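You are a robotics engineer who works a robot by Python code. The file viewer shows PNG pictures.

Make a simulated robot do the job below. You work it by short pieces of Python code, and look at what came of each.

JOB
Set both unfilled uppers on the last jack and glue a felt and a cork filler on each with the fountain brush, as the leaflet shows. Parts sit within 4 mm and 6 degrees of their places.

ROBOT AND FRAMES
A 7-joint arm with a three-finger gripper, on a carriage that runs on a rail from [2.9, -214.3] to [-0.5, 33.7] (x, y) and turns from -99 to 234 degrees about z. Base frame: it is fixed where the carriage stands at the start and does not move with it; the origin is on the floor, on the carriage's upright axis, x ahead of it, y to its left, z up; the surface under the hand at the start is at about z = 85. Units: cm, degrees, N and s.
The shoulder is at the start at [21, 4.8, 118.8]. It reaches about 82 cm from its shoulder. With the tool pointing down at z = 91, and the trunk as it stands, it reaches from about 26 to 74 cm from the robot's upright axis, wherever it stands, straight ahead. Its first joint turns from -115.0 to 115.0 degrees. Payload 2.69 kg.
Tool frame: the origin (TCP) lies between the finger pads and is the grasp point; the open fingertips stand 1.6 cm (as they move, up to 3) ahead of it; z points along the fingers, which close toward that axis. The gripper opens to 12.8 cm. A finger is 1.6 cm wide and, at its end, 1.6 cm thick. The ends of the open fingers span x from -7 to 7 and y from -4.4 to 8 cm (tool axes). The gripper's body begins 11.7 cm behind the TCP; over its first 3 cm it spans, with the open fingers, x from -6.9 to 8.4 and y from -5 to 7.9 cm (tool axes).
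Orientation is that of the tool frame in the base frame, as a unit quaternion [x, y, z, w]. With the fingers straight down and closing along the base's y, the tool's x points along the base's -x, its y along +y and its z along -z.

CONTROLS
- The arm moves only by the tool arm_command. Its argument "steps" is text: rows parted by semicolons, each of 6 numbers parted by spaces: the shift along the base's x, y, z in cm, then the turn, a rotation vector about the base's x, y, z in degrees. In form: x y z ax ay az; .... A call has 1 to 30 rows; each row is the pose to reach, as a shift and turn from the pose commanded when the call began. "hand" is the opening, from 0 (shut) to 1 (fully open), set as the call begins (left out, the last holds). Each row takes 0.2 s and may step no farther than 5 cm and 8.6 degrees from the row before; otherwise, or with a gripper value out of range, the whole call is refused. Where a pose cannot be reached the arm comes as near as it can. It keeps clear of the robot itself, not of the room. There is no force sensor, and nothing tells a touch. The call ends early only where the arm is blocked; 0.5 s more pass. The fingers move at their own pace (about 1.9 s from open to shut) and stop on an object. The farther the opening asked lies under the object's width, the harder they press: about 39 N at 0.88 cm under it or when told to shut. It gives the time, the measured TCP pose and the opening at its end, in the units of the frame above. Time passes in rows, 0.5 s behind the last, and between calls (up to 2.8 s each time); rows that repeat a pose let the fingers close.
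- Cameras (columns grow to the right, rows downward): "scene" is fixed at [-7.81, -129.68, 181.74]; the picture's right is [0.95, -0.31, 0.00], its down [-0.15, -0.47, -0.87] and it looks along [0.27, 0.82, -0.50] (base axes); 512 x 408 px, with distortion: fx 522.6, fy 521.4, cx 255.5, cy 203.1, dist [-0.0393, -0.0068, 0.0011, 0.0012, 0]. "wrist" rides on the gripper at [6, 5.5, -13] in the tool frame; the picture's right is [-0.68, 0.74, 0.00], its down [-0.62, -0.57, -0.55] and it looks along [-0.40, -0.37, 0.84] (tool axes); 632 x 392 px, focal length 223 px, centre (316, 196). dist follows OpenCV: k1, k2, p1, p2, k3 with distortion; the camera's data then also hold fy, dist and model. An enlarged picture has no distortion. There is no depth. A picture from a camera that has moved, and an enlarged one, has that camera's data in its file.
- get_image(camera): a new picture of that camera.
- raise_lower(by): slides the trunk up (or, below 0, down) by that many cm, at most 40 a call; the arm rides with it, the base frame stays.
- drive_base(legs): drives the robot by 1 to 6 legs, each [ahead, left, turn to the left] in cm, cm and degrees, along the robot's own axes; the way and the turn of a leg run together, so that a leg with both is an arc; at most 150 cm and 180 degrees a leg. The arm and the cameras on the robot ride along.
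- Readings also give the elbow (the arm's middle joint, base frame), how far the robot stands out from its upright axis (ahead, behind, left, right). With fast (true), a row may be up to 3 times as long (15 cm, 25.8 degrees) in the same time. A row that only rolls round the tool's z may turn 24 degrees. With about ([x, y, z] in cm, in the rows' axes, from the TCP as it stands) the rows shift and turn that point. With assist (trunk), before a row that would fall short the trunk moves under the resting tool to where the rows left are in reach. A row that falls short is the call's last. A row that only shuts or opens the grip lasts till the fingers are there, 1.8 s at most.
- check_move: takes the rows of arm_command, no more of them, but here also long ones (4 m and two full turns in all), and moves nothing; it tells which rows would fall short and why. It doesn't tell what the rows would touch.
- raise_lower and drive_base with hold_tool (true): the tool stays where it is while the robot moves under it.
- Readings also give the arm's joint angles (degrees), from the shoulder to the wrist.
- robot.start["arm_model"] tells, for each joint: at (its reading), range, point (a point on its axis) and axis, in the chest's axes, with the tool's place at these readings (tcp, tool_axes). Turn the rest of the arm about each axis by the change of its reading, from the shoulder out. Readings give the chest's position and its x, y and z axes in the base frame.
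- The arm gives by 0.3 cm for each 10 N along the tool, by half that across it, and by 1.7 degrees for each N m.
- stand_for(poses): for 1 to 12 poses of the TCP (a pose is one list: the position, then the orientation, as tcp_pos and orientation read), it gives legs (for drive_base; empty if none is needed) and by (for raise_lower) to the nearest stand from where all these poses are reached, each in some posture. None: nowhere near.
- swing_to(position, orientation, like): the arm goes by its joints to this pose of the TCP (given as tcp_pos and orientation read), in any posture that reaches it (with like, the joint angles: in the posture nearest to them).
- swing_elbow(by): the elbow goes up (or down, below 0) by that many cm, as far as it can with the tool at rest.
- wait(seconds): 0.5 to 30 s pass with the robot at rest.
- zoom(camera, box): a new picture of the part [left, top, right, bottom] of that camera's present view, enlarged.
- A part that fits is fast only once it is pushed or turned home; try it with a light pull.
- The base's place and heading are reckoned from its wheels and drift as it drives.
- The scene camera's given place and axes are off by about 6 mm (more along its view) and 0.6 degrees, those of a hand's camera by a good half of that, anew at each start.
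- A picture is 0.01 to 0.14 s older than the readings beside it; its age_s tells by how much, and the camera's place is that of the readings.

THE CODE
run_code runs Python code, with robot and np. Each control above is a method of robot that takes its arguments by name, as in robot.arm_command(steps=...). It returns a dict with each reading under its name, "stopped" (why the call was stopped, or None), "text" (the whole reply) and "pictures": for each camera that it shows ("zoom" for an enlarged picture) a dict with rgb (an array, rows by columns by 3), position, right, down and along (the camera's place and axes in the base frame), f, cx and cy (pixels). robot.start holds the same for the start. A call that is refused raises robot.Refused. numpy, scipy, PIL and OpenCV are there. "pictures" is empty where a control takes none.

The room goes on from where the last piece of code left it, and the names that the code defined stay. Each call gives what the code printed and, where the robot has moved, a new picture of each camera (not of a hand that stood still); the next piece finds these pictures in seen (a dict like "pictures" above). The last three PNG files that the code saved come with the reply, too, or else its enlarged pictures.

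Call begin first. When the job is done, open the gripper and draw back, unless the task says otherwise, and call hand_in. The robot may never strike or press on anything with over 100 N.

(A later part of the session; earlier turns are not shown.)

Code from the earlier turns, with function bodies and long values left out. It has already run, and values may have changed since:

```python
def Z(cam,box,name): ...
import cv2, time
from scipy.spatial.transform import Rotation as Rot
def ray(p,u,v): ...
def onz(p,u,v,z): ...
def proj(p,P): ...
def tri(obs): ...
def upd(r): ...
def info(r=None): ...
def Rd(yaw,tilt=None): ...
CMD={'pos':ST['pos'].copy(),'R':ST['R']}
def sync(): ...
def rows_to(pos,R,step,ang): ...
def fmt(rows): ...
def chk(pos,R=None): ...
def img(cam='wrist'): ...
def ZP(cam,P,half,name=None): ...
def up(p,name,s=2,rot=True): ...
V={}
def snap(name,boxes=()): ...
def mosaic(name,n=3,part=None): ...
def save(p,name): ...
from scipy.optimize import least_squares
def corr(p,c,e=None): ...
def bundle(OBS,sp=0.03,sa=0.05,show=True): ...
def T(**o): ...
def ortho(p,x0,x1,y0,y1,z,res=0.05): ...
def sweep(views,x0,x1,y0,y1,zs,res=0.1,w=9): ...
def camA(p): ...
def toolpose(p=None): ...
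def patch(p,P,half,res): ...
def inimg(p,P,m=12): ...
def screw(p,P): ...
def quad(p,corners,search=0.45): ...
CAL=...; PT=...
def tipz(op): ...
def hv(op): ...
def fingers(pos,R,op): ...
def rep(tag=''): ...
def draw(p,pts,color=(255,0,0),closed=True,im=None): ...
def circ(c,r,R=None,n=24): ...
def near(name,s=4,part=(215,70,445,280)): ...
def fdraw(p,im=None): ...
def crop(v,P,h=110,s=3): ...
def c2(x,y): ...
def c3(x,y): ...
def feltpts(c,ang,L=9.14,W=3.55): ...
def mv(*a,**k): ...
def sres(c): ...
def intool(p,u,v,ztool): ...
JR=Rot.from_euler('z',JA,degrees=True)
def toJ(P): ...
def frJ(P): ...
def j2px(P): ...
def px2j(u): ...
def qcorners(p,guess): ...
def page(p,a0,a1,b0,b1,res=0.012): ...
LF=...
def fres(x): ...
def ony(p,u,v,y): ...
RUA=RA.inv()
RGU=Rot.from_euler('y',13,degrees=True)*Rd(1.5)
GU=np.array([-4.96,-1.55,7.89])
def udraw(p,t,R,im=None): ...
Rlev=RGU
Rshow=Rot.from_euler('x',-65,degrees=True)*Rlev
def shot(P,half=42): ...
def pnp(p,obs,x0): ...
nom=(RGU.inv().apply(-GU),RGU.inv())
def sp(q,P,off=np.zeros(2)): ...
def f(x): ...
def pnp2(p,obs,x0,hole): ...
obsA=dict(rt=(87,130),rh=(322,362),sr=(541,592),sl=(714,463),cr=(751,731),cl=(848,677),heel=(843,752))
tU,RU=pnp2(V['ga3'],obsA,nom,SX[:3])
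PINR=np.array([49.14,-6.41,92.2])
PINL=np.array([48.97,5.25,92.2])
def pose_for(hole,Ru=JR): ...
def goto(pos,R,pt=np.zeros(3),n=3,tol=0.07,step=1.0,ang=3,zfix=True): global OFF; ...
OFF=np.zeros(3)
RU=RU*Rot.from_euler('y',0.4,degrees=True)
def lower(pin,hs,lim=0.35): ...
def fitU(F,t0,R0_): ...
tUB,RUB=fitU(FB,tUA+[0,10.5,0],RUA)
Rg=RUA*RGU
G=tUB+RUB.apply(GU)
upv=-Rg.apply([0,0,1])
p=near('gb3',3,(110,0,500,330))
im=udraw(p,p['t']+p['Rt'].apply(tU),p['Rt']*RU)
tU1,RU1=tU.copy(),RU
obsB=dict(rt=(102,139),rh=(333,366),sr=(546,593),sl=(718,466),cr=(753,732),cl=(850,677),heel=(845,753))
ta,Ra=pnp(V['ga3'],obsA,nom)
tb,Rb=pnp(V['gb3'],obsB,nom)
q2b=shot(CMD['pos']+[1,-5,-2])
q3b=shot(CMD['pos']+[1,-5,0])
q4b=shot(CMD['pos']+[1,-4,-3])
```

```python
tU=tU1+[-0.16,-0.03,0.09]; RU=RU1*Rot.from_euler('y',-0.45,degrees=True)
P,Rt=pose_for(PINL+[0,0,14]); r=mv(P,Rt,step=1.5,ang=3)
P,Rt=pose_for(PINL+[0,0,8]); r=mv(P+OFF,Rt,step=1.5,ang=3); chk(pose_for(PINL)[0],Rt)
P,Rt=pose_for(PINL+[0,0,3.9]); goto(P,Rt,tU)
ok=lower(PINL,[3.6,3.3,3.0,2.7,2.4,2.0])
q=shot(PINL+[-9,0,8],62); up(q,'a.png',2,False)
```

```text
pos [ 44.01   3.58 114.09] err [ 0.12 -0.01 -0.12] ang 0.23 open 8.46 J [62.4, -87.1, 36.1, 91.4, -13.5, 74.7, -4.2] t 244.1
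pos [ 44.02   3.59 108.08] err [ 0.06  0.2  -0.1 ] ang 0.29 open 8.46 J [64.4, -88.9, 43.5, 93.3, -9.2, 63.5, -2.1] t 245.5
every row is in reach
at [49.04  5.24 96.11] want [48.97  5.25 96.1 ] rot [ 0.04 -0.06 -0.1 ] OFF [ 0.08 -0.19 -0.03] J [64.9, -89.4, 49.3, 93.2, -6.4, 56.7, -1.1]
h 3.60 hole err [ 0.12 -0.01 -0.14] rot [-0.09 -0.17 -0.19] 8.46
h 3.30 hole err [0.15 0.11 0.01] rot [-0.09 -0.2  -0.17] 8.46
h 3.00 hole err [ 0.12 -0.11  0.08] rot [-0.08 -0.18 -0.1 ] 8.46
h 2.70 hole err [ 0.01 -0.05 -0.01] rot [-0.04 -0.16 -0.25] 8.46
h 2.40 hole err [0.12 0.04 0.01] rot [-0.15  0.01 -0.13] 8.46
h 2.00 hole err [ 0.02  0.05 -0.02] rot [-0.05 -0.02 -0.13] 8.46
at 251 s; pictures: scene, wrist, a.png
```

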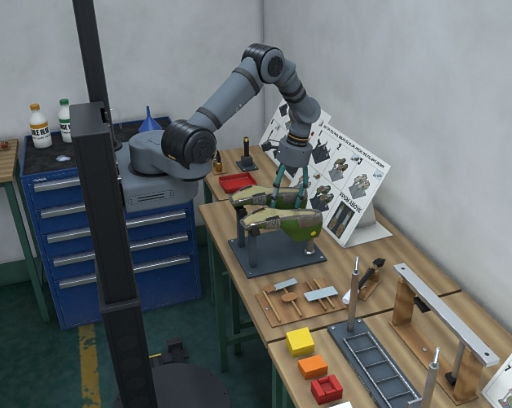

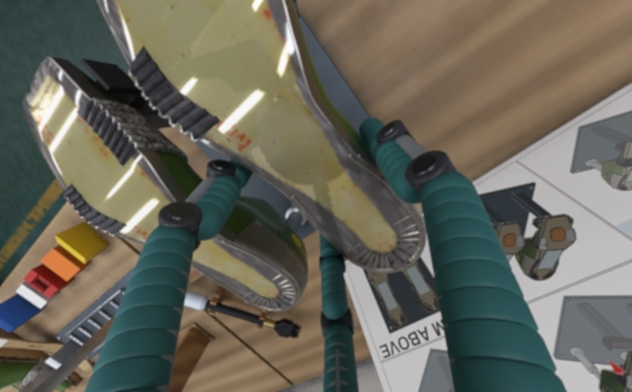

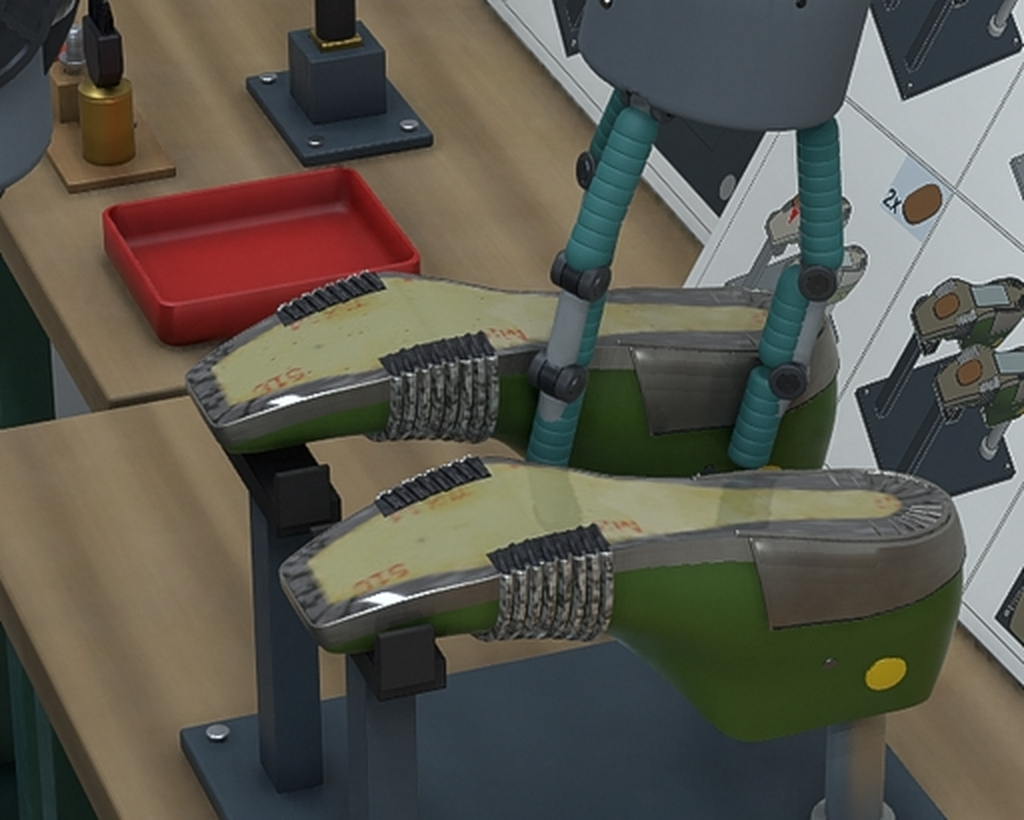

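```python
ok=lower(PINL,[1.5,1.0,0.6,0.3,0.1,-0.1,-0.3],lim=0.33)
t,R=toolpose(); hz=(t+R.apply(tU))[2]; print('seat z',hz)
assert hz<92.7
P,Rt=pose_for(PINL+[0,0,0.18]); mv(P+OFF,Rt,quiet=True)
r=mv(hand=hv(8.9),hold=2,quiet=True); r=mv(hand=hv(10.6),hold=2,quiet=True); rep()
r=mv(CMD['pos']-Rt.apply([0,0,7]),step=1.0); r=mv([43,-1,116],Rd(0),hand=1.0,step=2,hold=1)
r=mv([40,-0.7,116],Rd(42),hold=2); p=mosaic('k1',4,(160,0,470,280)); save(p,'a.png')
q=shot([41,-1,97],55); up(q,'b.png',2,False)
```

```text
h 1.50 hole err [-0.01 -0.06 -0.03] rot [ 0.04 -0.03 -0.11] 8.46
h 1.00 hole err [-0.08  0.06 -0.  ] rot [ 0.07  0.16 -0.1 ] 8.46
h 0.60 hole err [0.12 0.02 0.01] rot [ 0.01 -0.12 -0.19] 8.46
h 0.30 hole err [ 0.03 -0.1   0.04] rot [-0.02  0.06 -0.03] 8.46
h 0.10 hole err [-0.07 -0.    0.21] rot [-0.03  0.2  -0.03] 8.46
h -0.10 hole err [ 0.08 -0.07  0.34] rot [-0.02  0.01 -0.05] 8.46
lag
seat z 92.4435207803563
 cmd [ 43.96   3.39 100.36] is [ 44.05   3.62 100.42] err [0.08 0.23 0.06] rot [ 0.03 -0.11 -0.06] open 10.58
pos [ 45.6    3.28 107.24] err [0.1  0.08 0.06] ang 0.21 open 10.58 J [61.0, -84.2, 45.6, 91.9, -9.1, 62.8, -3.2] t 259.6
pos [ 43.    -0.87 116.05] err [0.   0.13 0.05] ang 0.41 open 12.81 J [79.3, -102.6, 28.2, 100.9, -16.3, 59.5, 7.7] t 261.3
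pos [ 40.    -0.53 116.01] err [0.   0.17 0.01] ang 0.32 open 12.81 J [77.5, -103.4, 23.1, 110.4, -14.4, 53.9, -30.4] t 263.3
at 263 s; pictures: scene, wrist, a.png, b.png
```

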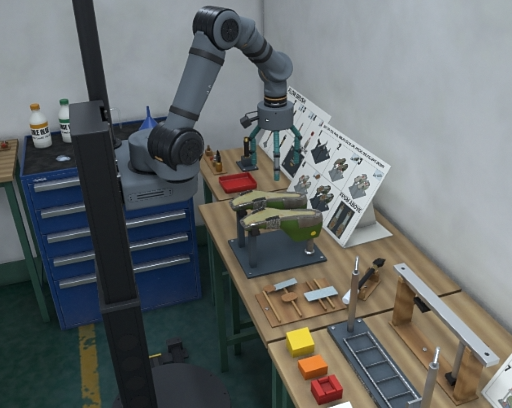

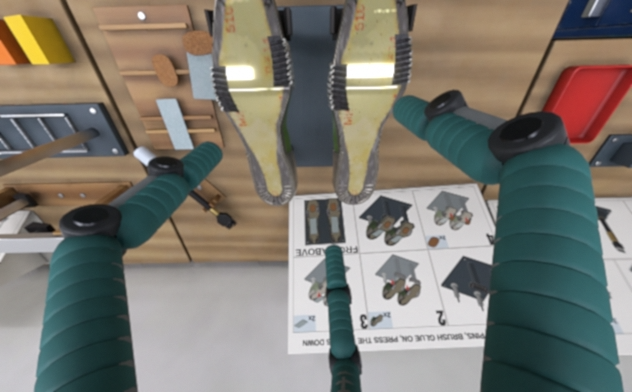

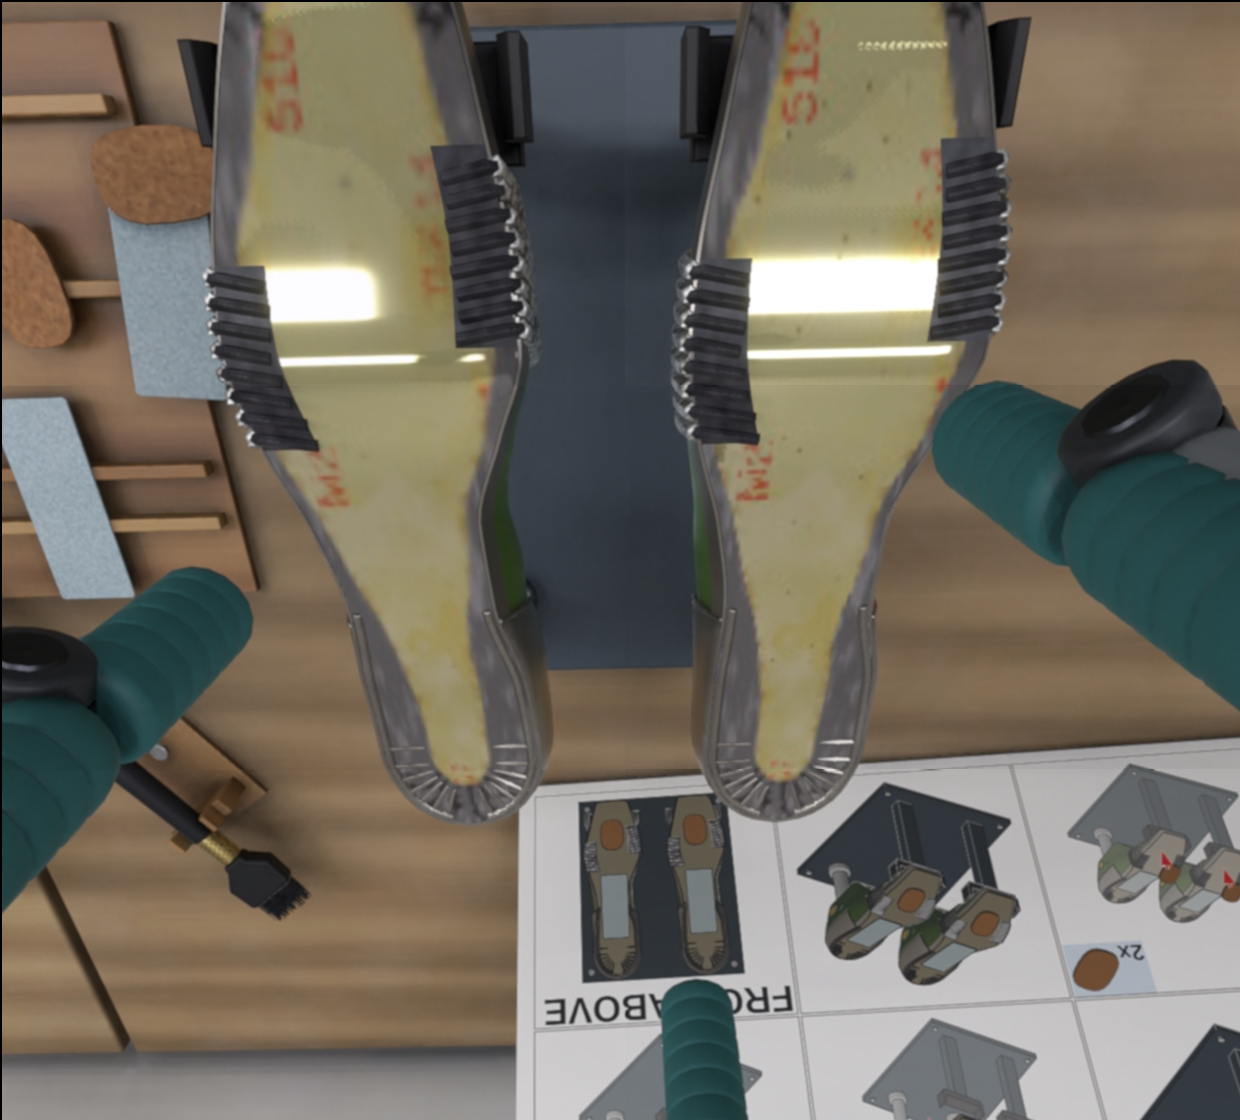

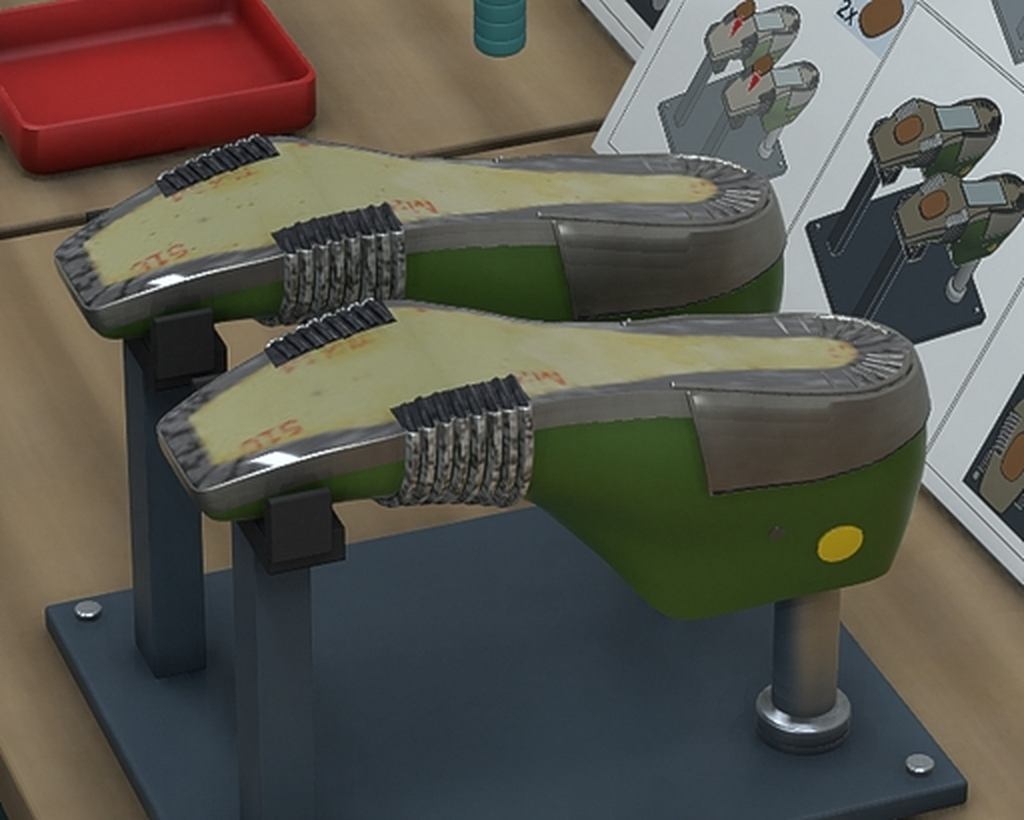

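```python
r=mv([42,-8,118],Rd(-48),hold=2,ang=8); p=mosaic('k2',4,(140,0,490,250)); save(p,'a.png')
r=mv([42,-2,119],Rd(42),ang=8); r=mv([41,3,118],Rd(132),hold=2,ang=8); p=mosaic('k4',4,(140,0,490,250)); save(p,'b.png')
r=mv([42,-2,119],Rd(42),ang=8)
r=upd(robot.swing_to(position=[44,-1,119],orientation=Rd(-48).as_quat().tolist(),like=[15,-20,20,110,-15,55,25])); print(r['text']); CMD['pos']=np.array([44,-1,119.]);CMD['R']=Rd(-48); rep()
r=mv([44,-0.7,117],Rd(-138),hold=2,ang=8); p=mosaic('k3',4,(160,0,470,280)); save(p,'c.png')
```

```text
pos [ 42.05  -7.81 118.1 ] err [0.05 0.19 0.1 ] ang 0.11 open 12.81 J [85.7, -98.3, 24.1, 102.7, -16.9, 62.3, 43.9] t 266.2
pos [ 41.91  -1.84 118.98] err [-0.09  0.16 -0.02] ang 0.27 open 12.81 J [75.1, -98.0, 21.3, 105.1, -17.1, 62.5, -36.0] t 269.1
pos [ 40.9    3.17 117.96] err [-0.1   0.17 -0.04] ang 0.27 open 12.81 J [64.2, -95.7, 19.3, 110.6, -15.5, 58.6, -116.4] t 271.9
pos [ 41.91  -1.99 119.06] err [-0.09  0.01  0.06] ang 0.49 open 12.81 J [74.7, -97.4, 20.8, 105.7, -17.1, 62.4, -35.6] t 274.8
time_s: 277.4
tcp_pos: [43.88, -0.95, 119.1]
orientation: [0.405, 0.914, -0.001, 0.003]
opening: 12.81
joint angles: [74.0, -97.1, 29.5, 104.5, -14.7, 53.4, 57.1]
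elbow: [26.03, -8.22, 160.71]
trunk travel left (down, up): [-99.2, -0.3]
robot x, y, heading: [0.02, -0.18, 0.0]
stands out: [51.1, 21.9, 54.9, 235.4]
chest position: [0.04, -0.02, 137.43]
chest axes: [[1.0, 0.0, -0.0002], [0.0, 1.0, -0.0004], [0.0002, 0.0004, 1.0]]
 cmd [ 44.  -1. 119.] is [ 43.96  -0.82 119.2 ] err [-0.04  0.18  0.2 ] rot [-0.3  -0.27  0.22] open 12.81
pos [ 43.93  -0.67 116.97] err [-0.07  0.03 -0.03] ang 0.36 open 12.81 J [80.8, -103.5, 35.5, 99.3, -14.0, 53.1, 146.6] t 281.1
at 281 s; pictures: scene, wrist, a.png, b.png, c.png
```

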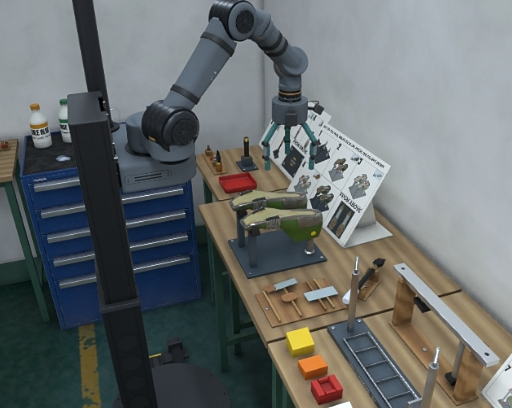

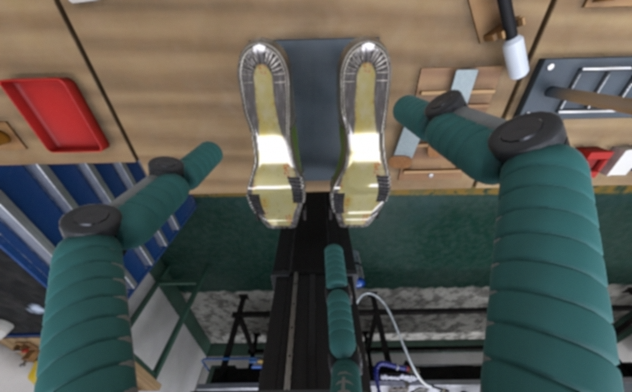

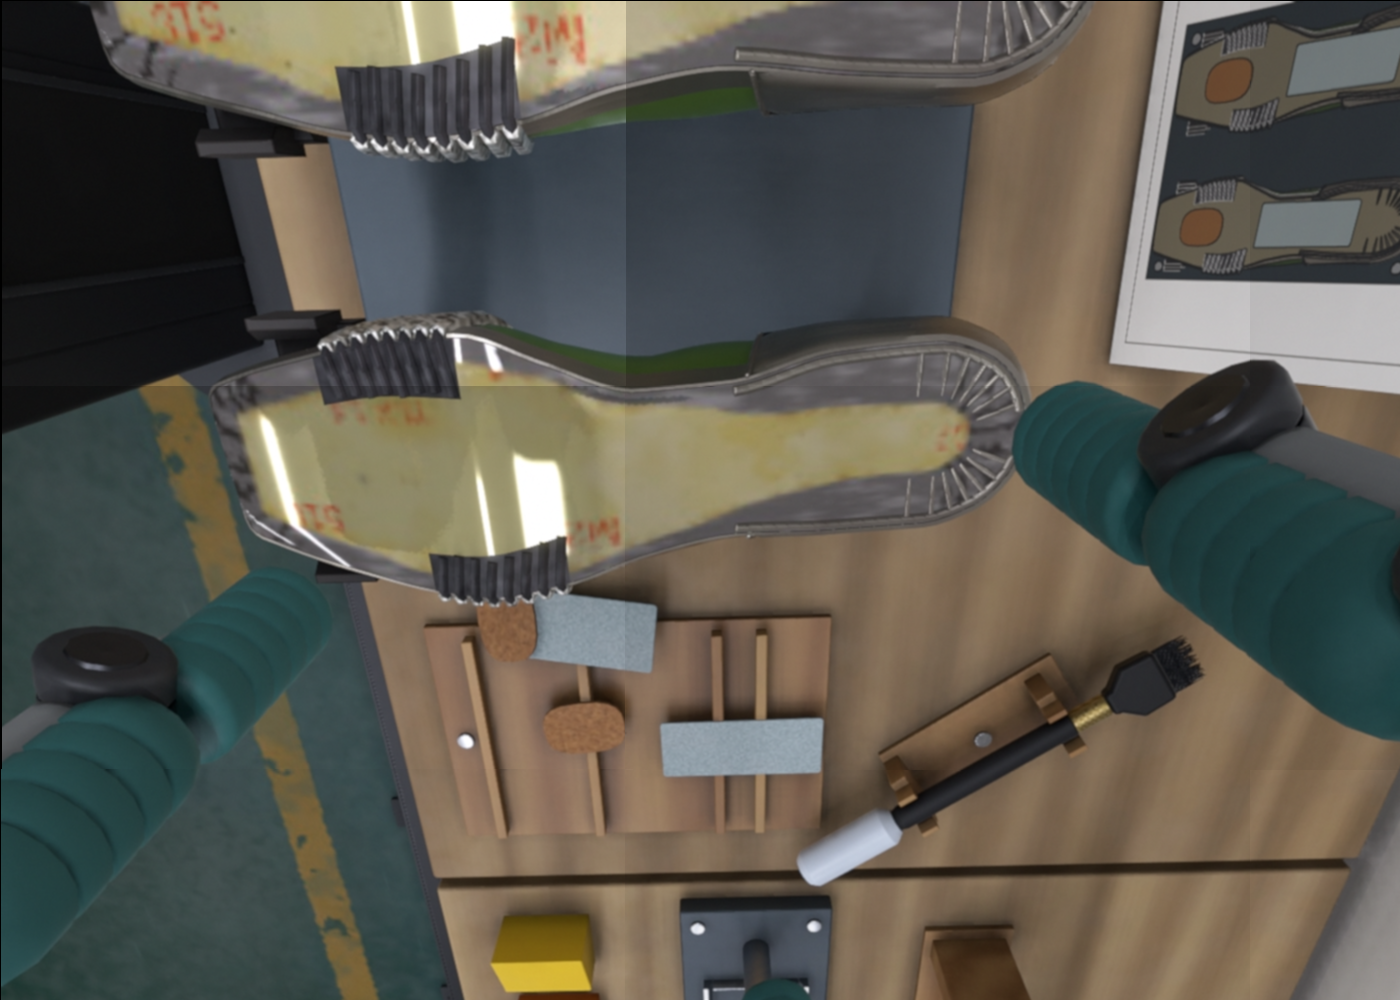

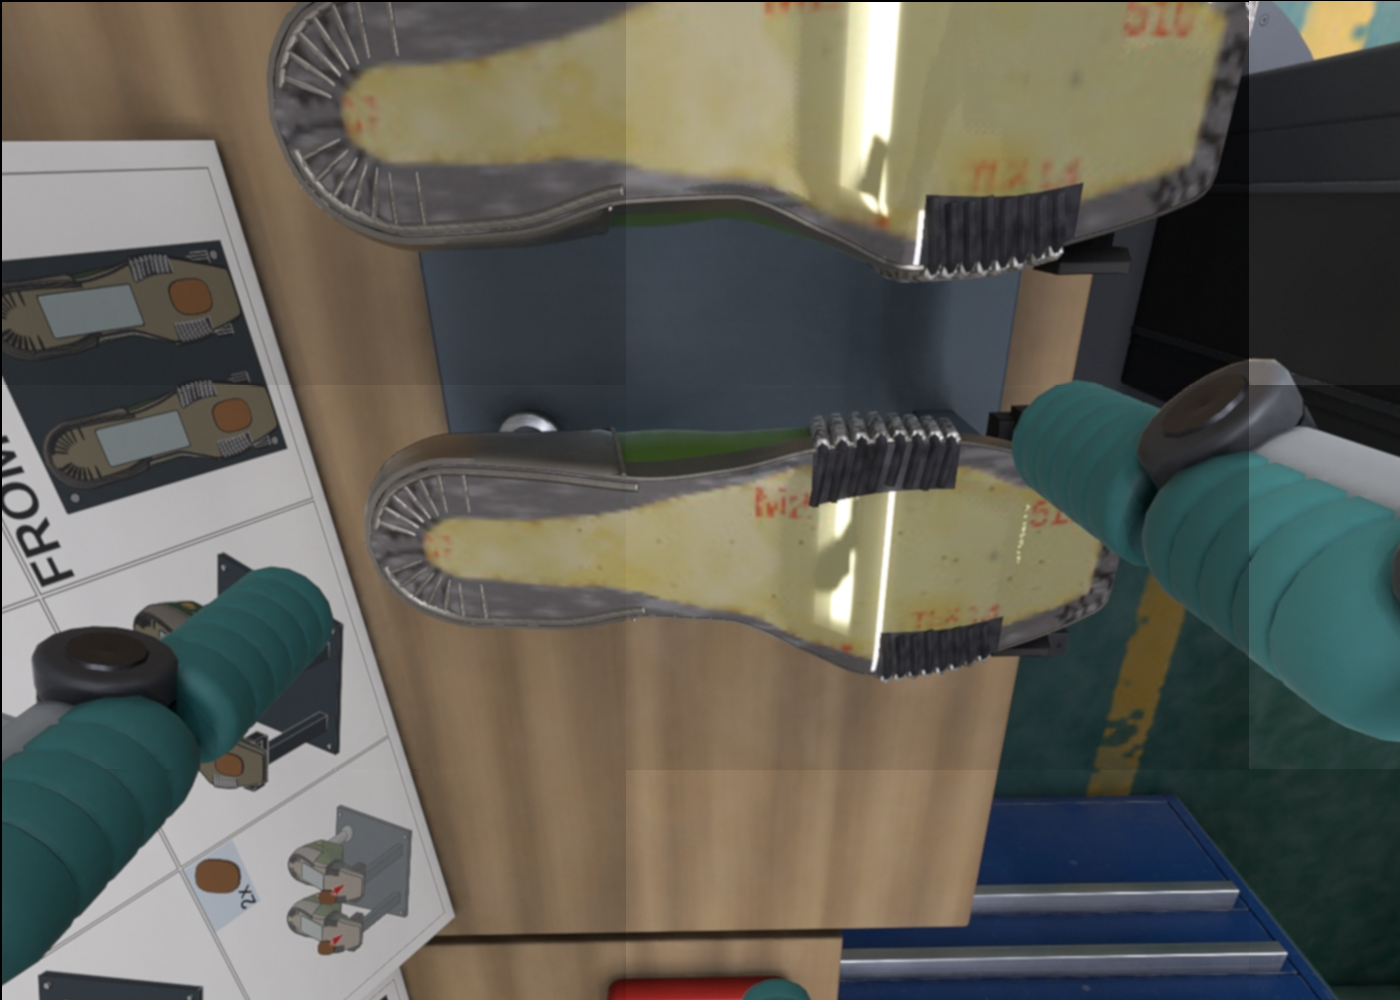

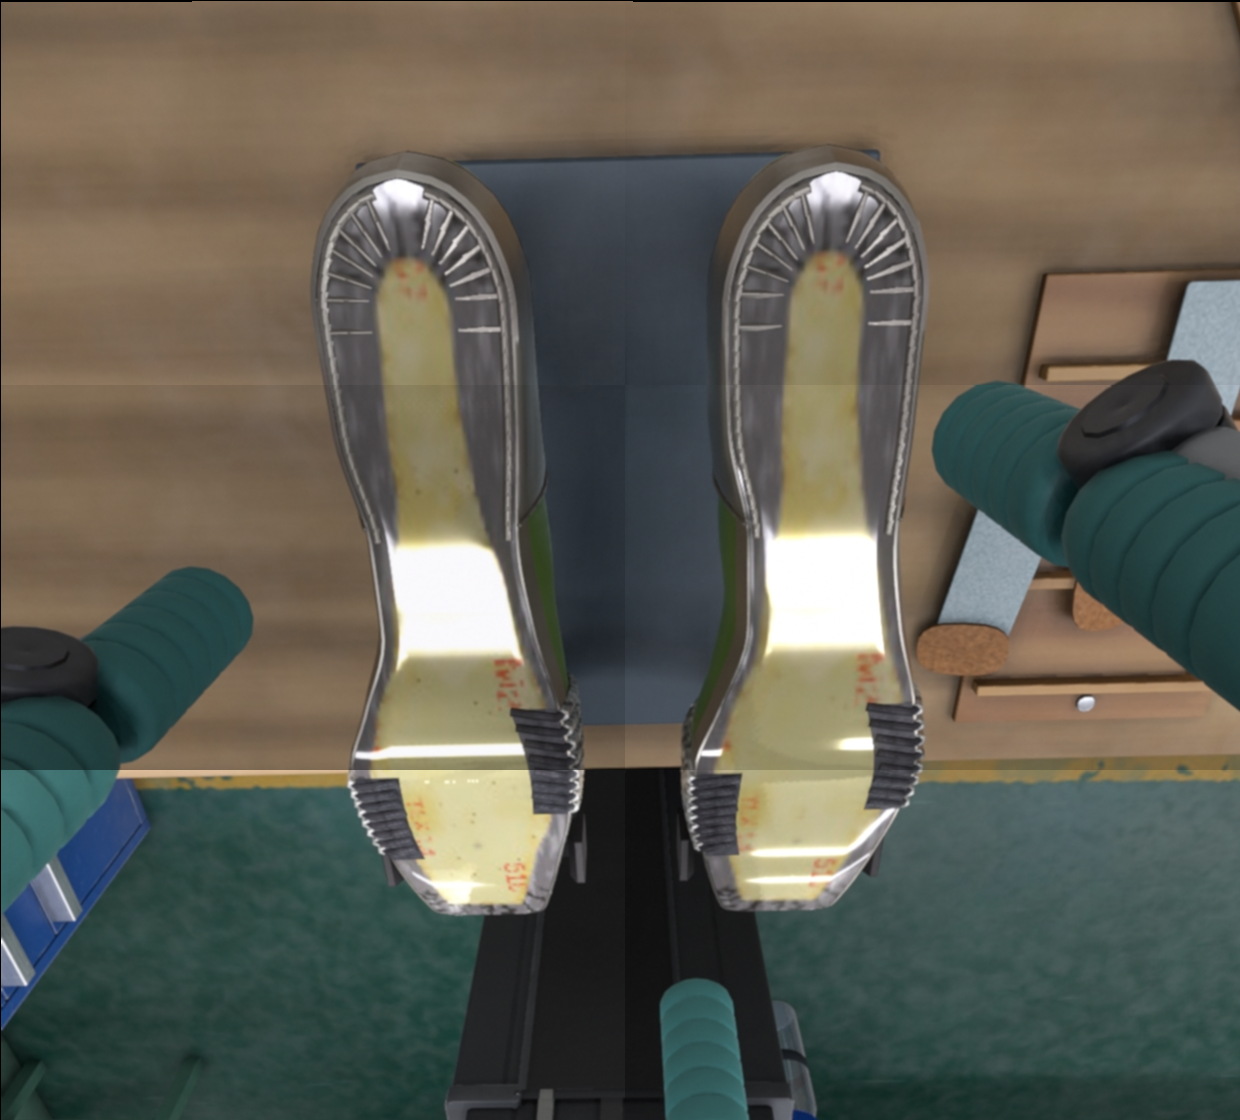

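```python
FR=dict(k1=dict(rh=(318,450),rt=(264,266),lh=(456,348),lt=(431,146),sr=(357,614),sl=(487,611),cr=(424,748),cl=(494,746),heel=(464,785)),
k2=dict(rh=(565,537),rt=(431,555),lh=(460,399),lt=(324,404),sr=(736,528),sl=(735,390),cr=(908,479),cl=(918,396),heel=(970,431)),
k4=dict(lh=(927,196),lt=(1082,183),sl=(623,190),cr=(398,56),cl=(417,172),heel=(342,112)),
k3=dict(rh=(866,703),rt=(865,809),lh=(742,773),lt=(737,854),sr=(890,535),sl=(758,538),cr=(868,324),cl=(782,327),heel=(831,251)))
FL=dict(k1=dict(rh=(759,444),rt=(752,258),lh=(929,341),lt=(942,139),sr=(733,610),sl=(864,605),cr=(753,744),cl=(820,742),heel=(784,782)),
k2=dict(rh=(514,37),rt=(336,67),sr=(736,53)),
k4=dict(rh=(811,506),rt=(955,488),lh=(882,633),lt=(1002,617),sr=(637,487),sl=(643,610),cr=(470,511),cl=(481,583),heel=(424,546)),
k3=dict(rh=(510,709),rt=(534,813),lh=(398,778),lt=(423,858),sr=(508,541),sl=(378,543),cr=(457,330),cl=(372,333),heel=(407,256)))
UPOSE={}
for nm,F,pin in (('R',FR,PINR),('L',FL,PINL)):
    t,R=fitU(F,pin,JR); UPOSE[nm]=(t,R); print(nm,t-pin,(JR.inv()*R).as_rotvec(degrees=True))
    for n in F['k1']:
        X,e=T(**{v:o[n] for v,o in F.items() if n in o}); print('  ',n,JR.inv().apply(X-pin)+[0,0,92.2],'leaflet',LF.get(n),e.max().round(2))
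X,e=T(k1=(848,174),k4=(995,555),k3=(476,845)); print('speckL',JR.inv().apply(X-PINL)+[0,0,92.2],e)
X,e=T(k1=(942,384),k4=(846,649),k3=(378,749)); print('redL',JR.inv().apply(X-PINL)+[0,0,92.2],e)
X,e=T(k1=(346,182),k4=(1076,79),k2=(356,457)); print('speckR',JR.inv().apply(X-PINR)+[0,0,92.2],e)
# height along the centre line from the insole's colour pattern
def strip(p,pin,x,z,sl):
    a,b=np.meshgrid(np.arange(-0.8,0.81,0.04),np.arange(-1.9,1.91,0.04))
    P=pin+JR.apply(np.stack([x+a,b,z-92.2+sl*a],-1).reshape(-1,3)); uv=proj(corr(p,CAL),P).reshape(a.shape+(2,)).astype(np.float32)
    w=cv2.remap(p['rgb'],uv[...,0],uv[...,1],cv2.INTER_LINEAR).astype(float)
    if w.max(2).min()==0 or (w.min(2)>225).mean()>0.03: return None
    c=np.log(w[...,0]+5)-np.log(w[...,2]+5)+2*(np.log(w[...,0]+5)-np.log(w[...,1]+5)); c=c-cv2.GaussianBlur(c,(0,0),8); return (c/np.linalg.norm(c)).ravel()
for nm,pin in (('R',PINR),('L',PINL)):
    out=[]
    for x in np.arange(-20,1.1,1.5):
        z0=np.interp(x,[-21,-17.8,-13.7,-11.3,-6,1.4],[101.8,102.8,103.5,103.3,102,100.3]); best=(-1,0)
        for z in z0+np.arange(-0.8,0.8,0.04):
            S=[s for v in ('k1','k2','k3','k4') for s in [strip(V[v],pin,x,z,0.2 if x<-15 else (0 if x<-11.5 else -0.23))] if s is not None]
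            if len(S)>1:
                S=np.array(S);c=((S@S.T).sum()-len(S))/(len(S)*(len(S)-1))
                if c>best[0]: best=(c,z)
        out.append((float(x),round(float(best[1]),2),round(float(best[0]),2)))
    print(nm,out)
```

```text
rms px 3.5481037192545433 sd [0.06 0.17 0.07 1.13 0.4  0.23]
R [-0.02  0.1   0.25] [ 0.41 -0.44  0.32]
   rh [-11.36  -1.96 103.55] leaflet (-11.33, -2.02, 103.35) 0.09
   rt [-15.61  -2.43 103.52] leaflet (-15.58, -2.42, 103.25) 0.11
   lh [-13.85   2.02 103.8 ] leaflet (-13.72, 2.03, 103.6) 0.15
   lt [-17.98   1.85 102.99] leaflet (-17.83, 1.93, 102.9) 0.15
   sr [ -6.14  -2.24 102.32] leaflet (-6.05, -2.25, 102.0) 0.11
   sl [ -6.17   1.77 102.22] leaflet (-6.05, 1.88, 102.0) 0.16
   cr [ -0.5   -1.23 100.94] leaflet (-0.42, -1.24, nan) 0.15
   cl [ -0.49   1.25 100.93] leaflet (-0.42, 1.18, nan) 0.17
   heel [  1.35  -0.03 100.6 ] leaflet None 0.25
rms px 3.1907342683796984 sd [0.06 0.16 0.07 0.98 0.38 0.21]
L [0.04 0.1  0.24] [-0.21 -0.24  0.19]
   rh [-11.3   -1.89 103.51] leaflet (-11.33, -2.02, 103.35) 0.18
   rt [-15.6   -2.33 103.41] leaflet (-15.58, -2.42, 103.25) 0.16
   lh [-13.78   2.12 103.83] leaflet (-13.72, 2.03, 103.6) 0.15
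   lt [-17.87   1.99 103.02] leaflet (-17.83, 1.93, 102.9) 0.13
   sr [ -6.06  -2.2  102.29] leaflet (-6.05, -2.25, 102.0) 0.18
   sl [ -6.1    1.85 102.2 ] leaflet (-6.05, 1.88, 102.0) 0.13
   cr [ -0.41  -1.15 100.92] leaflet (-0.42, -1.24, nan) 0.2
   cl [ -0.42   1.28 100.95] leaflet (-0.42, 1.18, nan) 0.16
   heel [  1.43   0.09 100.65] leaflet None 0.22
speckL [-17.26  -0.11 103.09] [0.07 0.16 0.14]
redL [-12.72   2.7  103.64] [0.05 0.1  0.06]
speckR [-17.41  -0.12 102.81] [0.2  0.29 0.45]
R [(-20.0, 0.0, -1.0), (-18.5, 102.66, 0.95), (-17.0, 103.22, 0.76), (-15.5, 103.79, 0.92), (-14.0, 102.77, 0.12), (-12.5, 102.64, 0.15), (-11.0, 103.47, 0.72), (-9.5, 102.06, 0.69), (-8.0, 101.73, 0.82), (-6.5, 101.32, 0.81), (-5.0, 101.29, 0.67), (-3.5, 101.23, 0.61), (-2.0, 100.68, 0.6), (-0.5, 100.02, 0.63), (1.0, 100.79, 0.45)]
L [(-20.0, 0.0, -1.0), (-18.5, 102.9, 0.38), (-17.0, 103.26, 0.4), (-15.5, 102.51, 0.59), (-14.0, 0.0, -1.0), (-12.5, 0.0, -1.0), (-11.0, 103.51, 0.36), (-9.5, 102.3, 0.39), (-8.0, 102.17, 0.54), (-6.5, 101.68, 0.65), (-5.0, 100.97, 0.62), (-3.5, 100.63, 0.62), (-2.0, 100.28, 0.65), (-0.5, 99.94, 0.69), (1.0, 100.83, 0.45)]
at 281 s; pictures: none, as the robot has not moved
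```

```python
r=mv([42,-12,117],Rd(-48),ang=8)
r=upd(robot.raise_lower(by=-14,hold_tool=True)); print(r['text']); rep()
r=mv([34,-23,110],Rd(-48)); r=mv([34,-24,100],Rd(-48),hold=2,step=2); p=mosaic('s1',5,(220,0,420,170)); save(p,'a.png')
r=mv([35,-22,100],Rd(42),hold=2,ang=8); p=mosaic('s2',5,(240,40,440,210)); save(p,'b.png')
r=mv([34,-22,100],Rd(132),hold=2,ang=8); p=mosaic('s3',5,(220,40,420,210)); save(p,'c.png')
```

```text
pos [ 41.93 -12.15 117.01] err [-0.07 -0.15  0.01] ang 0.25 open 12.81 J [83.5, -89.3, 29.1, 112.1, -11.9, 45.2, 41.9] t 283.8
time_s: 286.7
tcp_pos: [41.87, -12.2, 116.73]
orientation: [0.407, 0.914, -0.002, 0.001]
opening: 12.81
joint angles: [78.5, -84.4, 13.7, 99.6, -22.6, 78.8, 31.6]
elbow: [19.1, -14.13, 150.83]
trunk travel left (down, up): [-85.2, 13.7]
robot x, y, heading: [0.02, -0.18, 0.0]
stands out: [49.1, 21.9, 54.9, 235.4]
chest position: [-0.08, -0.02, 123.7]
chest axes: [[1.0, 0.0, 0.0005], [0.0, 1.0, 0.0001], [-0.0005, -0.0001, 1.0]]
 cmd [ 42. -12. 117.] is [ 41.81 -12.07 116.76] err [-0.19 -0.07 -0.24] rot [-0.13 -0.07  0.  ] open 12.81
pos [ 34.1  -23.09 109.78] err [ 0.1  -0.09 -0.22] ang 0.11 open 12.81 J [95.5, -81.5, 14.9, 116.6, -15.2, 56.7, 18.9] t 289.0
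pos [ 33.85 -24.09  99.86] err [-0.15 -0.09 -0.14] ang 0.11 open 12.81 J [98.5, -82.6, 29.9, 122.2, -8.4, 32.3, 24.0] t 290.7
pos [ 35.09 -22.16  99.99] err [ 0.09 -0.16 -0.01] ang 0.13 open 12.81 J [91.9, -79.6, 28.6, 125.1, -7.7, 30.6, -62.2] t 293.5
pos [ 33.84 -22.15  99.85] err [-0.16 -0.15 -0.15] ang 0.40 open 12.81 J [92.2, -79.2, 27.1, 128.1, -6.7, 28.6, -153.0] t 296.4
at 296 s; pictures: scene, wrist, a.png, b.png, c.png
```

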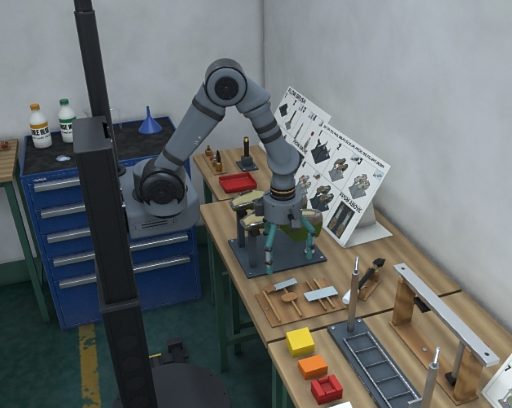

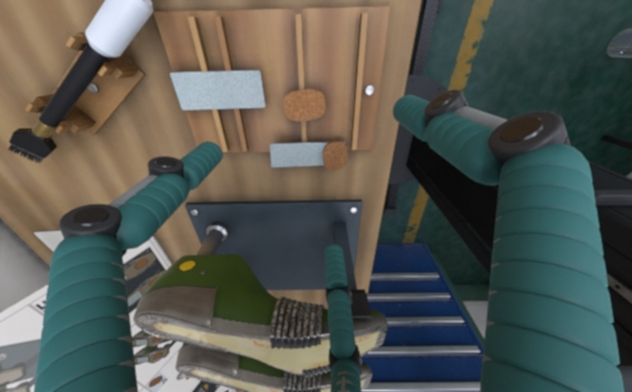

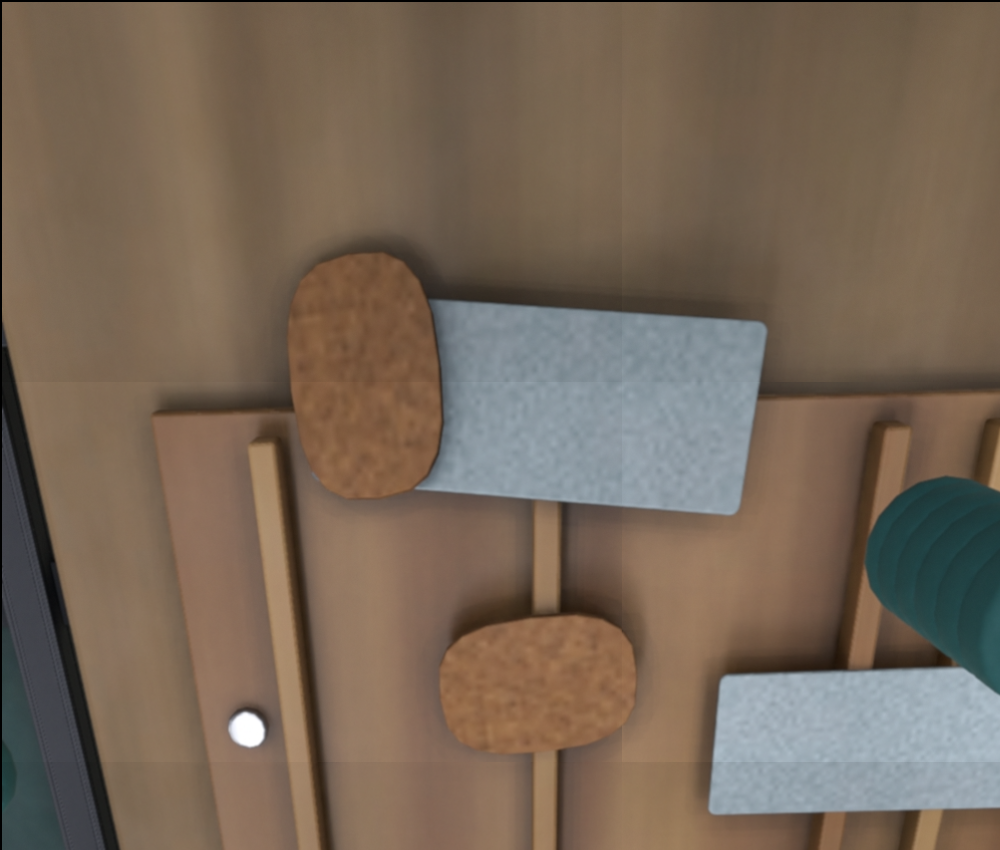

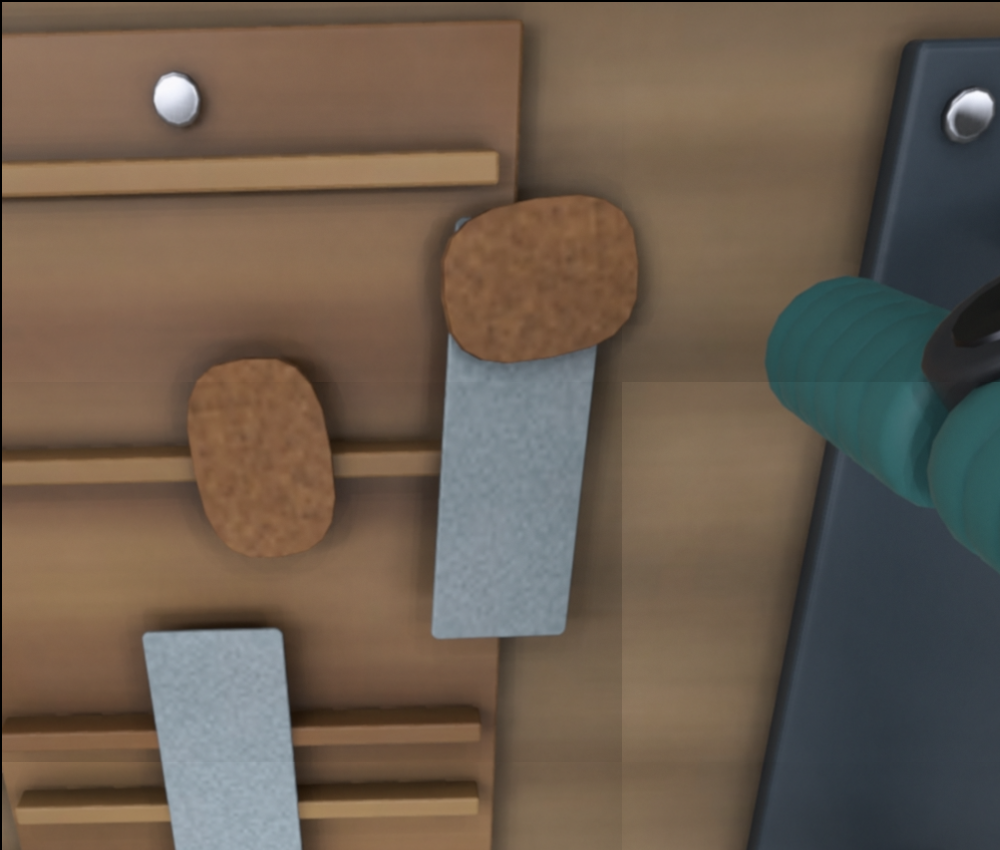

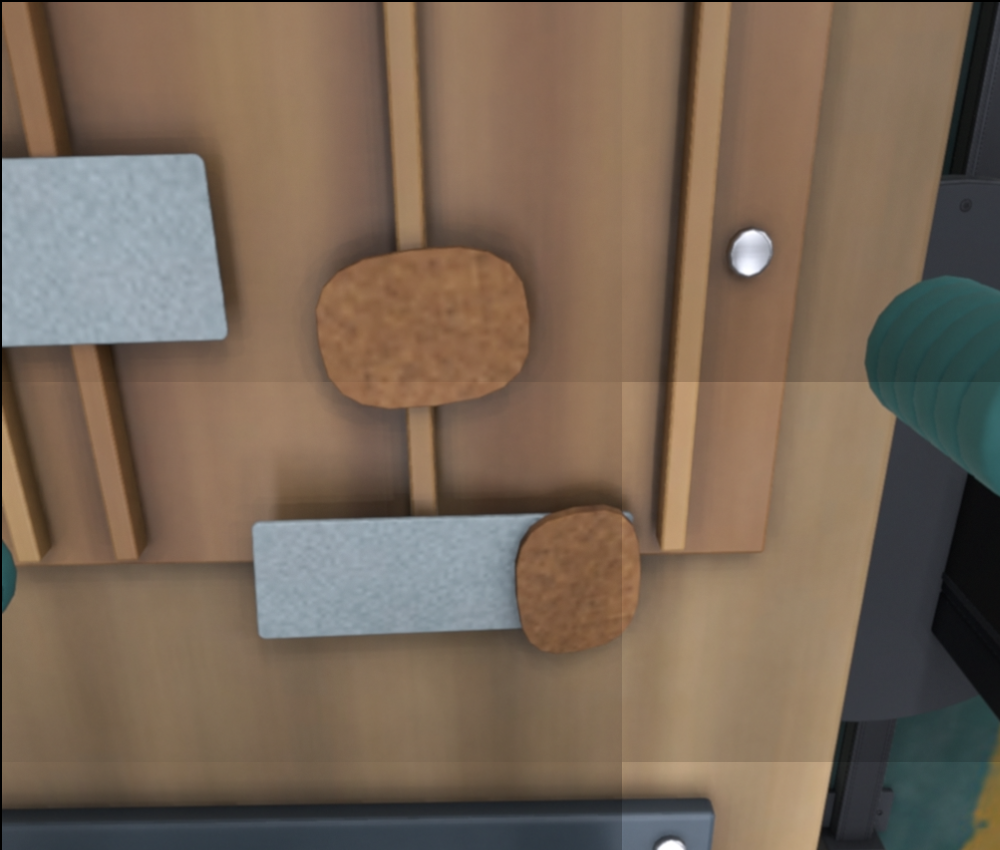

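```python
from scipy.optimize import minimize
def sup(a,b,n=3.0,N=48):
    t=np.linspace(0,2*np.pi,N,endpoint=False); return np.c_[a*np.sign(np.cos(t))*abs(np.cos(t))**(2/n),b*np.sign(np.sin(t))*abs(np.sin(t))**(2/n),0*t]
def rect(L=9.13,W=3.56,N=10):
    s=np.linspace(-.85,.85,N);o=np.ones(N);k=np.linspace(-.7,.7,5);o5=np.ones(5)
    P=np.r_[np.c_[s*L/2,-o*W/2],np.c_[o5*L/2,k*W/2],np.c_[-s*L/2,o*W/2],np.c_[-o5*L/2,-k*W/2]]
    Nn=np.r_[np.c_[0*o,-o],np.c_[o5,0*o5],np.c_[0*o,o],np.c_[-o5,0*o5]]
    return np.c_[P,np.zeros(len(P))],np.c_[Nn,np.zeros(len(P))]
def supn(a,b,n=3.0):
    P=sup(a,b,n);Nn=np.c_[np.sign(P[:,0])*abs(P[:,0]/a)**(n-1)/a,np.sign(P[:,1])*abs(P[:,1]/b)**(n-1)/b,0*P[:,0]];return P,Nn/np.linalg.norm(Nn,axis=1)[:,None]
def feat(p,kind):
    f=cv2.GaussianBlur(p['rgb'].astype(np.float32),(0,0),1.0)+4
    return np.log(f[...,0]/f[...,2])+np.log(f[...,0]/f[...,1]) if kind=='cork' else np.log(f[...,2]/f[...,0])+0.7*np.log(f[...,2])
def edges(p,F,t,R,P,Nn,srch):
    pc=corr(p,CAL);s=np.arange(-srch,srch+1e-6,0.01)
    Q=t+R.apply((P[:,None]+s[None,:,None]*Nn[:,None]).reshape(-1,3));uv=proj(pc,Q).reshape(len(P),len(s),2).astype(np.float32)
    pr=cv2.remap(F,uv[...,0],uv[...,1],cv2.INTER_LINEAR);d=-cv2.blur(np.gradient(pr,axis=1),(7,1));k=d.argmax(1);i=np.arange(len(P))
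    H,W=F.shape;e=uv[i,k];ok=(k>1)&(k<len(s)-2)&(d[i,k]>0.004)&(e[:,0]>6)&(e[:,1]>6)&(e[:,0]<W-6)&(e[:,1]<H-6)
    return e,ok
def fitpart(kind,views,t,R,size=None,free='xyzrpw',srchs=(0.5,0.3,0.15,0.12),fsize=False,cams=None):
    size=np.array(size if size is not None else (CORK if kind=='cork' else (9.13,3.56)),float)
    shape=(lambda z:supn(*z)) if kind=='cork' else (lambda z:rect(*z))
    Fs={v:feat(V[v],kind) for v in views};mask=np.array([c in free for c in 'xyzrpw'])
    for sr in srchs:
        P,Nn=shape(size);E={v:edges(V[v],Fs[v],t,R,P,Nn,sr) for v in views}
        def un(x):
            d=np.zeros(6);d[mask]=x[:mask.sum()];return t+R.apply(d[:3]),R*Rot.from_rotvec(d[3:],degrees=True),(size+x[mask.sum():] if fsize else size)
        def f(x):
            tt,RR,z=un(x);P,Nn=shape(z);r=[]
            for v in views:
                e,ok=E[v];pc=corr(V[v],CAL);a=proj(pc,tt+RR.apply(P));tg=proj(pc,tt+RR.apply(P+0.1*np.cross([0,0,1],Nn)))-a
                n=np.c_[tg[:,1],-tg[:,0]];n/=np.linalg.norm(n,axis=1)[:,None];r.append(((e-a)*n).sum(1)[ok])
            return np.concatenate(r)
        s=least_squares(f,np.zeros(mask.sum()+(len(size) if fsize else 0)),loss='cauchy',f_scale=2.0);t,R,size=un(s.x)
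    print(kind,'t',t,'ypr',R.as_euler('ZYX',degrees=True),'size',size,'med px %.2f n %d'%(np.median(abs(s.fun)),len(s.fun)));return t,R,size
def outline(kind,t,R,size=None):
    if kind=='cork': return t+R.apply(sup(*(CORK if size is None else size)))
    return t+R.apply(feltpts([0,0,0],0))
CORK=(2.2,1.6,3.0)
def E3(y,p=0,r=0): return Rot.from_euler('ZYX',[y,p,r],degrees=True)
vs=['s1','s2','s3','r1','r2','r3']
tk2,Rk2,sz=fitpart('cork',vs,PT['k2'],E3(5),fsize=True)
tk1,Rk1,sz1=fitpart('cork',vs,PT['k1'],E3(100,13,13),fsize=True)
tf2,Rf2,_=fitpart('felt',vs,np.array([34.9,-18.8,86.5]),E3(-3,-13,-14))
tf1,Rf1,_=fitpart('felt',['s1','s2','s3','r4','k2'],np.array([43.9,-26.4,86.8]),E3(1))
print(outline('felt',tf2,Rf2)); print(outline('cork',tk1,Rk1,sz1)[::6])
ims=[]
for v in ['s1','s2','s3']:
    im=None
    for k,t,R,z in (('cork',tk2,Rk2,sz),('cork',tk1,Rk1,sz1),('felt',tf2,Rf2,None),('felt',tf1,Rf1,None)): im=draw(V[v],outline(k,t,R,z),im=im)
    ims.append(im[180:,200:800])
save(np.hstack(ims),'a.png')
```

```text
cork t [ 35.14 -24.71  86.89] ypr [ 5.62  1.39 -7.53] size [2.35 1.67 2.67] med px 1.08 n 222
cork t [ 31.46 -18.5   86.18] ypr [94.14 16.5  -6.87] size [2.31 1.61 2.76] med px 1.16 n 238
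felt t [ 34.89 -18.98  86.58] ypr [ -3.06 -12.3  -10.43] size [9.13 3.56] med px 1.38 n 106
felt t [ 44.   -26.31  86.8 ] ypr [ 1.57 -1.31 -2.27] size [9.13 3.56] med px 1.19 n 87
[[ 30.27 -20.48  85.92]
 [ 30.6  -17.01  85.29]
 [ 39.51 -17.48  87.24]
 [ 39.19 -20.96  87.86]]
[[ 31.3  -16.29  85.53]
 [ 30.1  -16.91  85.53]
 [ 29.87 -18.67  86.  ]
 [ 30.35 -20.35  86.55]
 [ 31.62 -20.7   86.84]
 [ 32.83 -20.08  86.84]
 [ 33.05 -18.33  86.37]
 [ 32.58 -16.65  85.82]]
at 296 s; pictures: a.png
```

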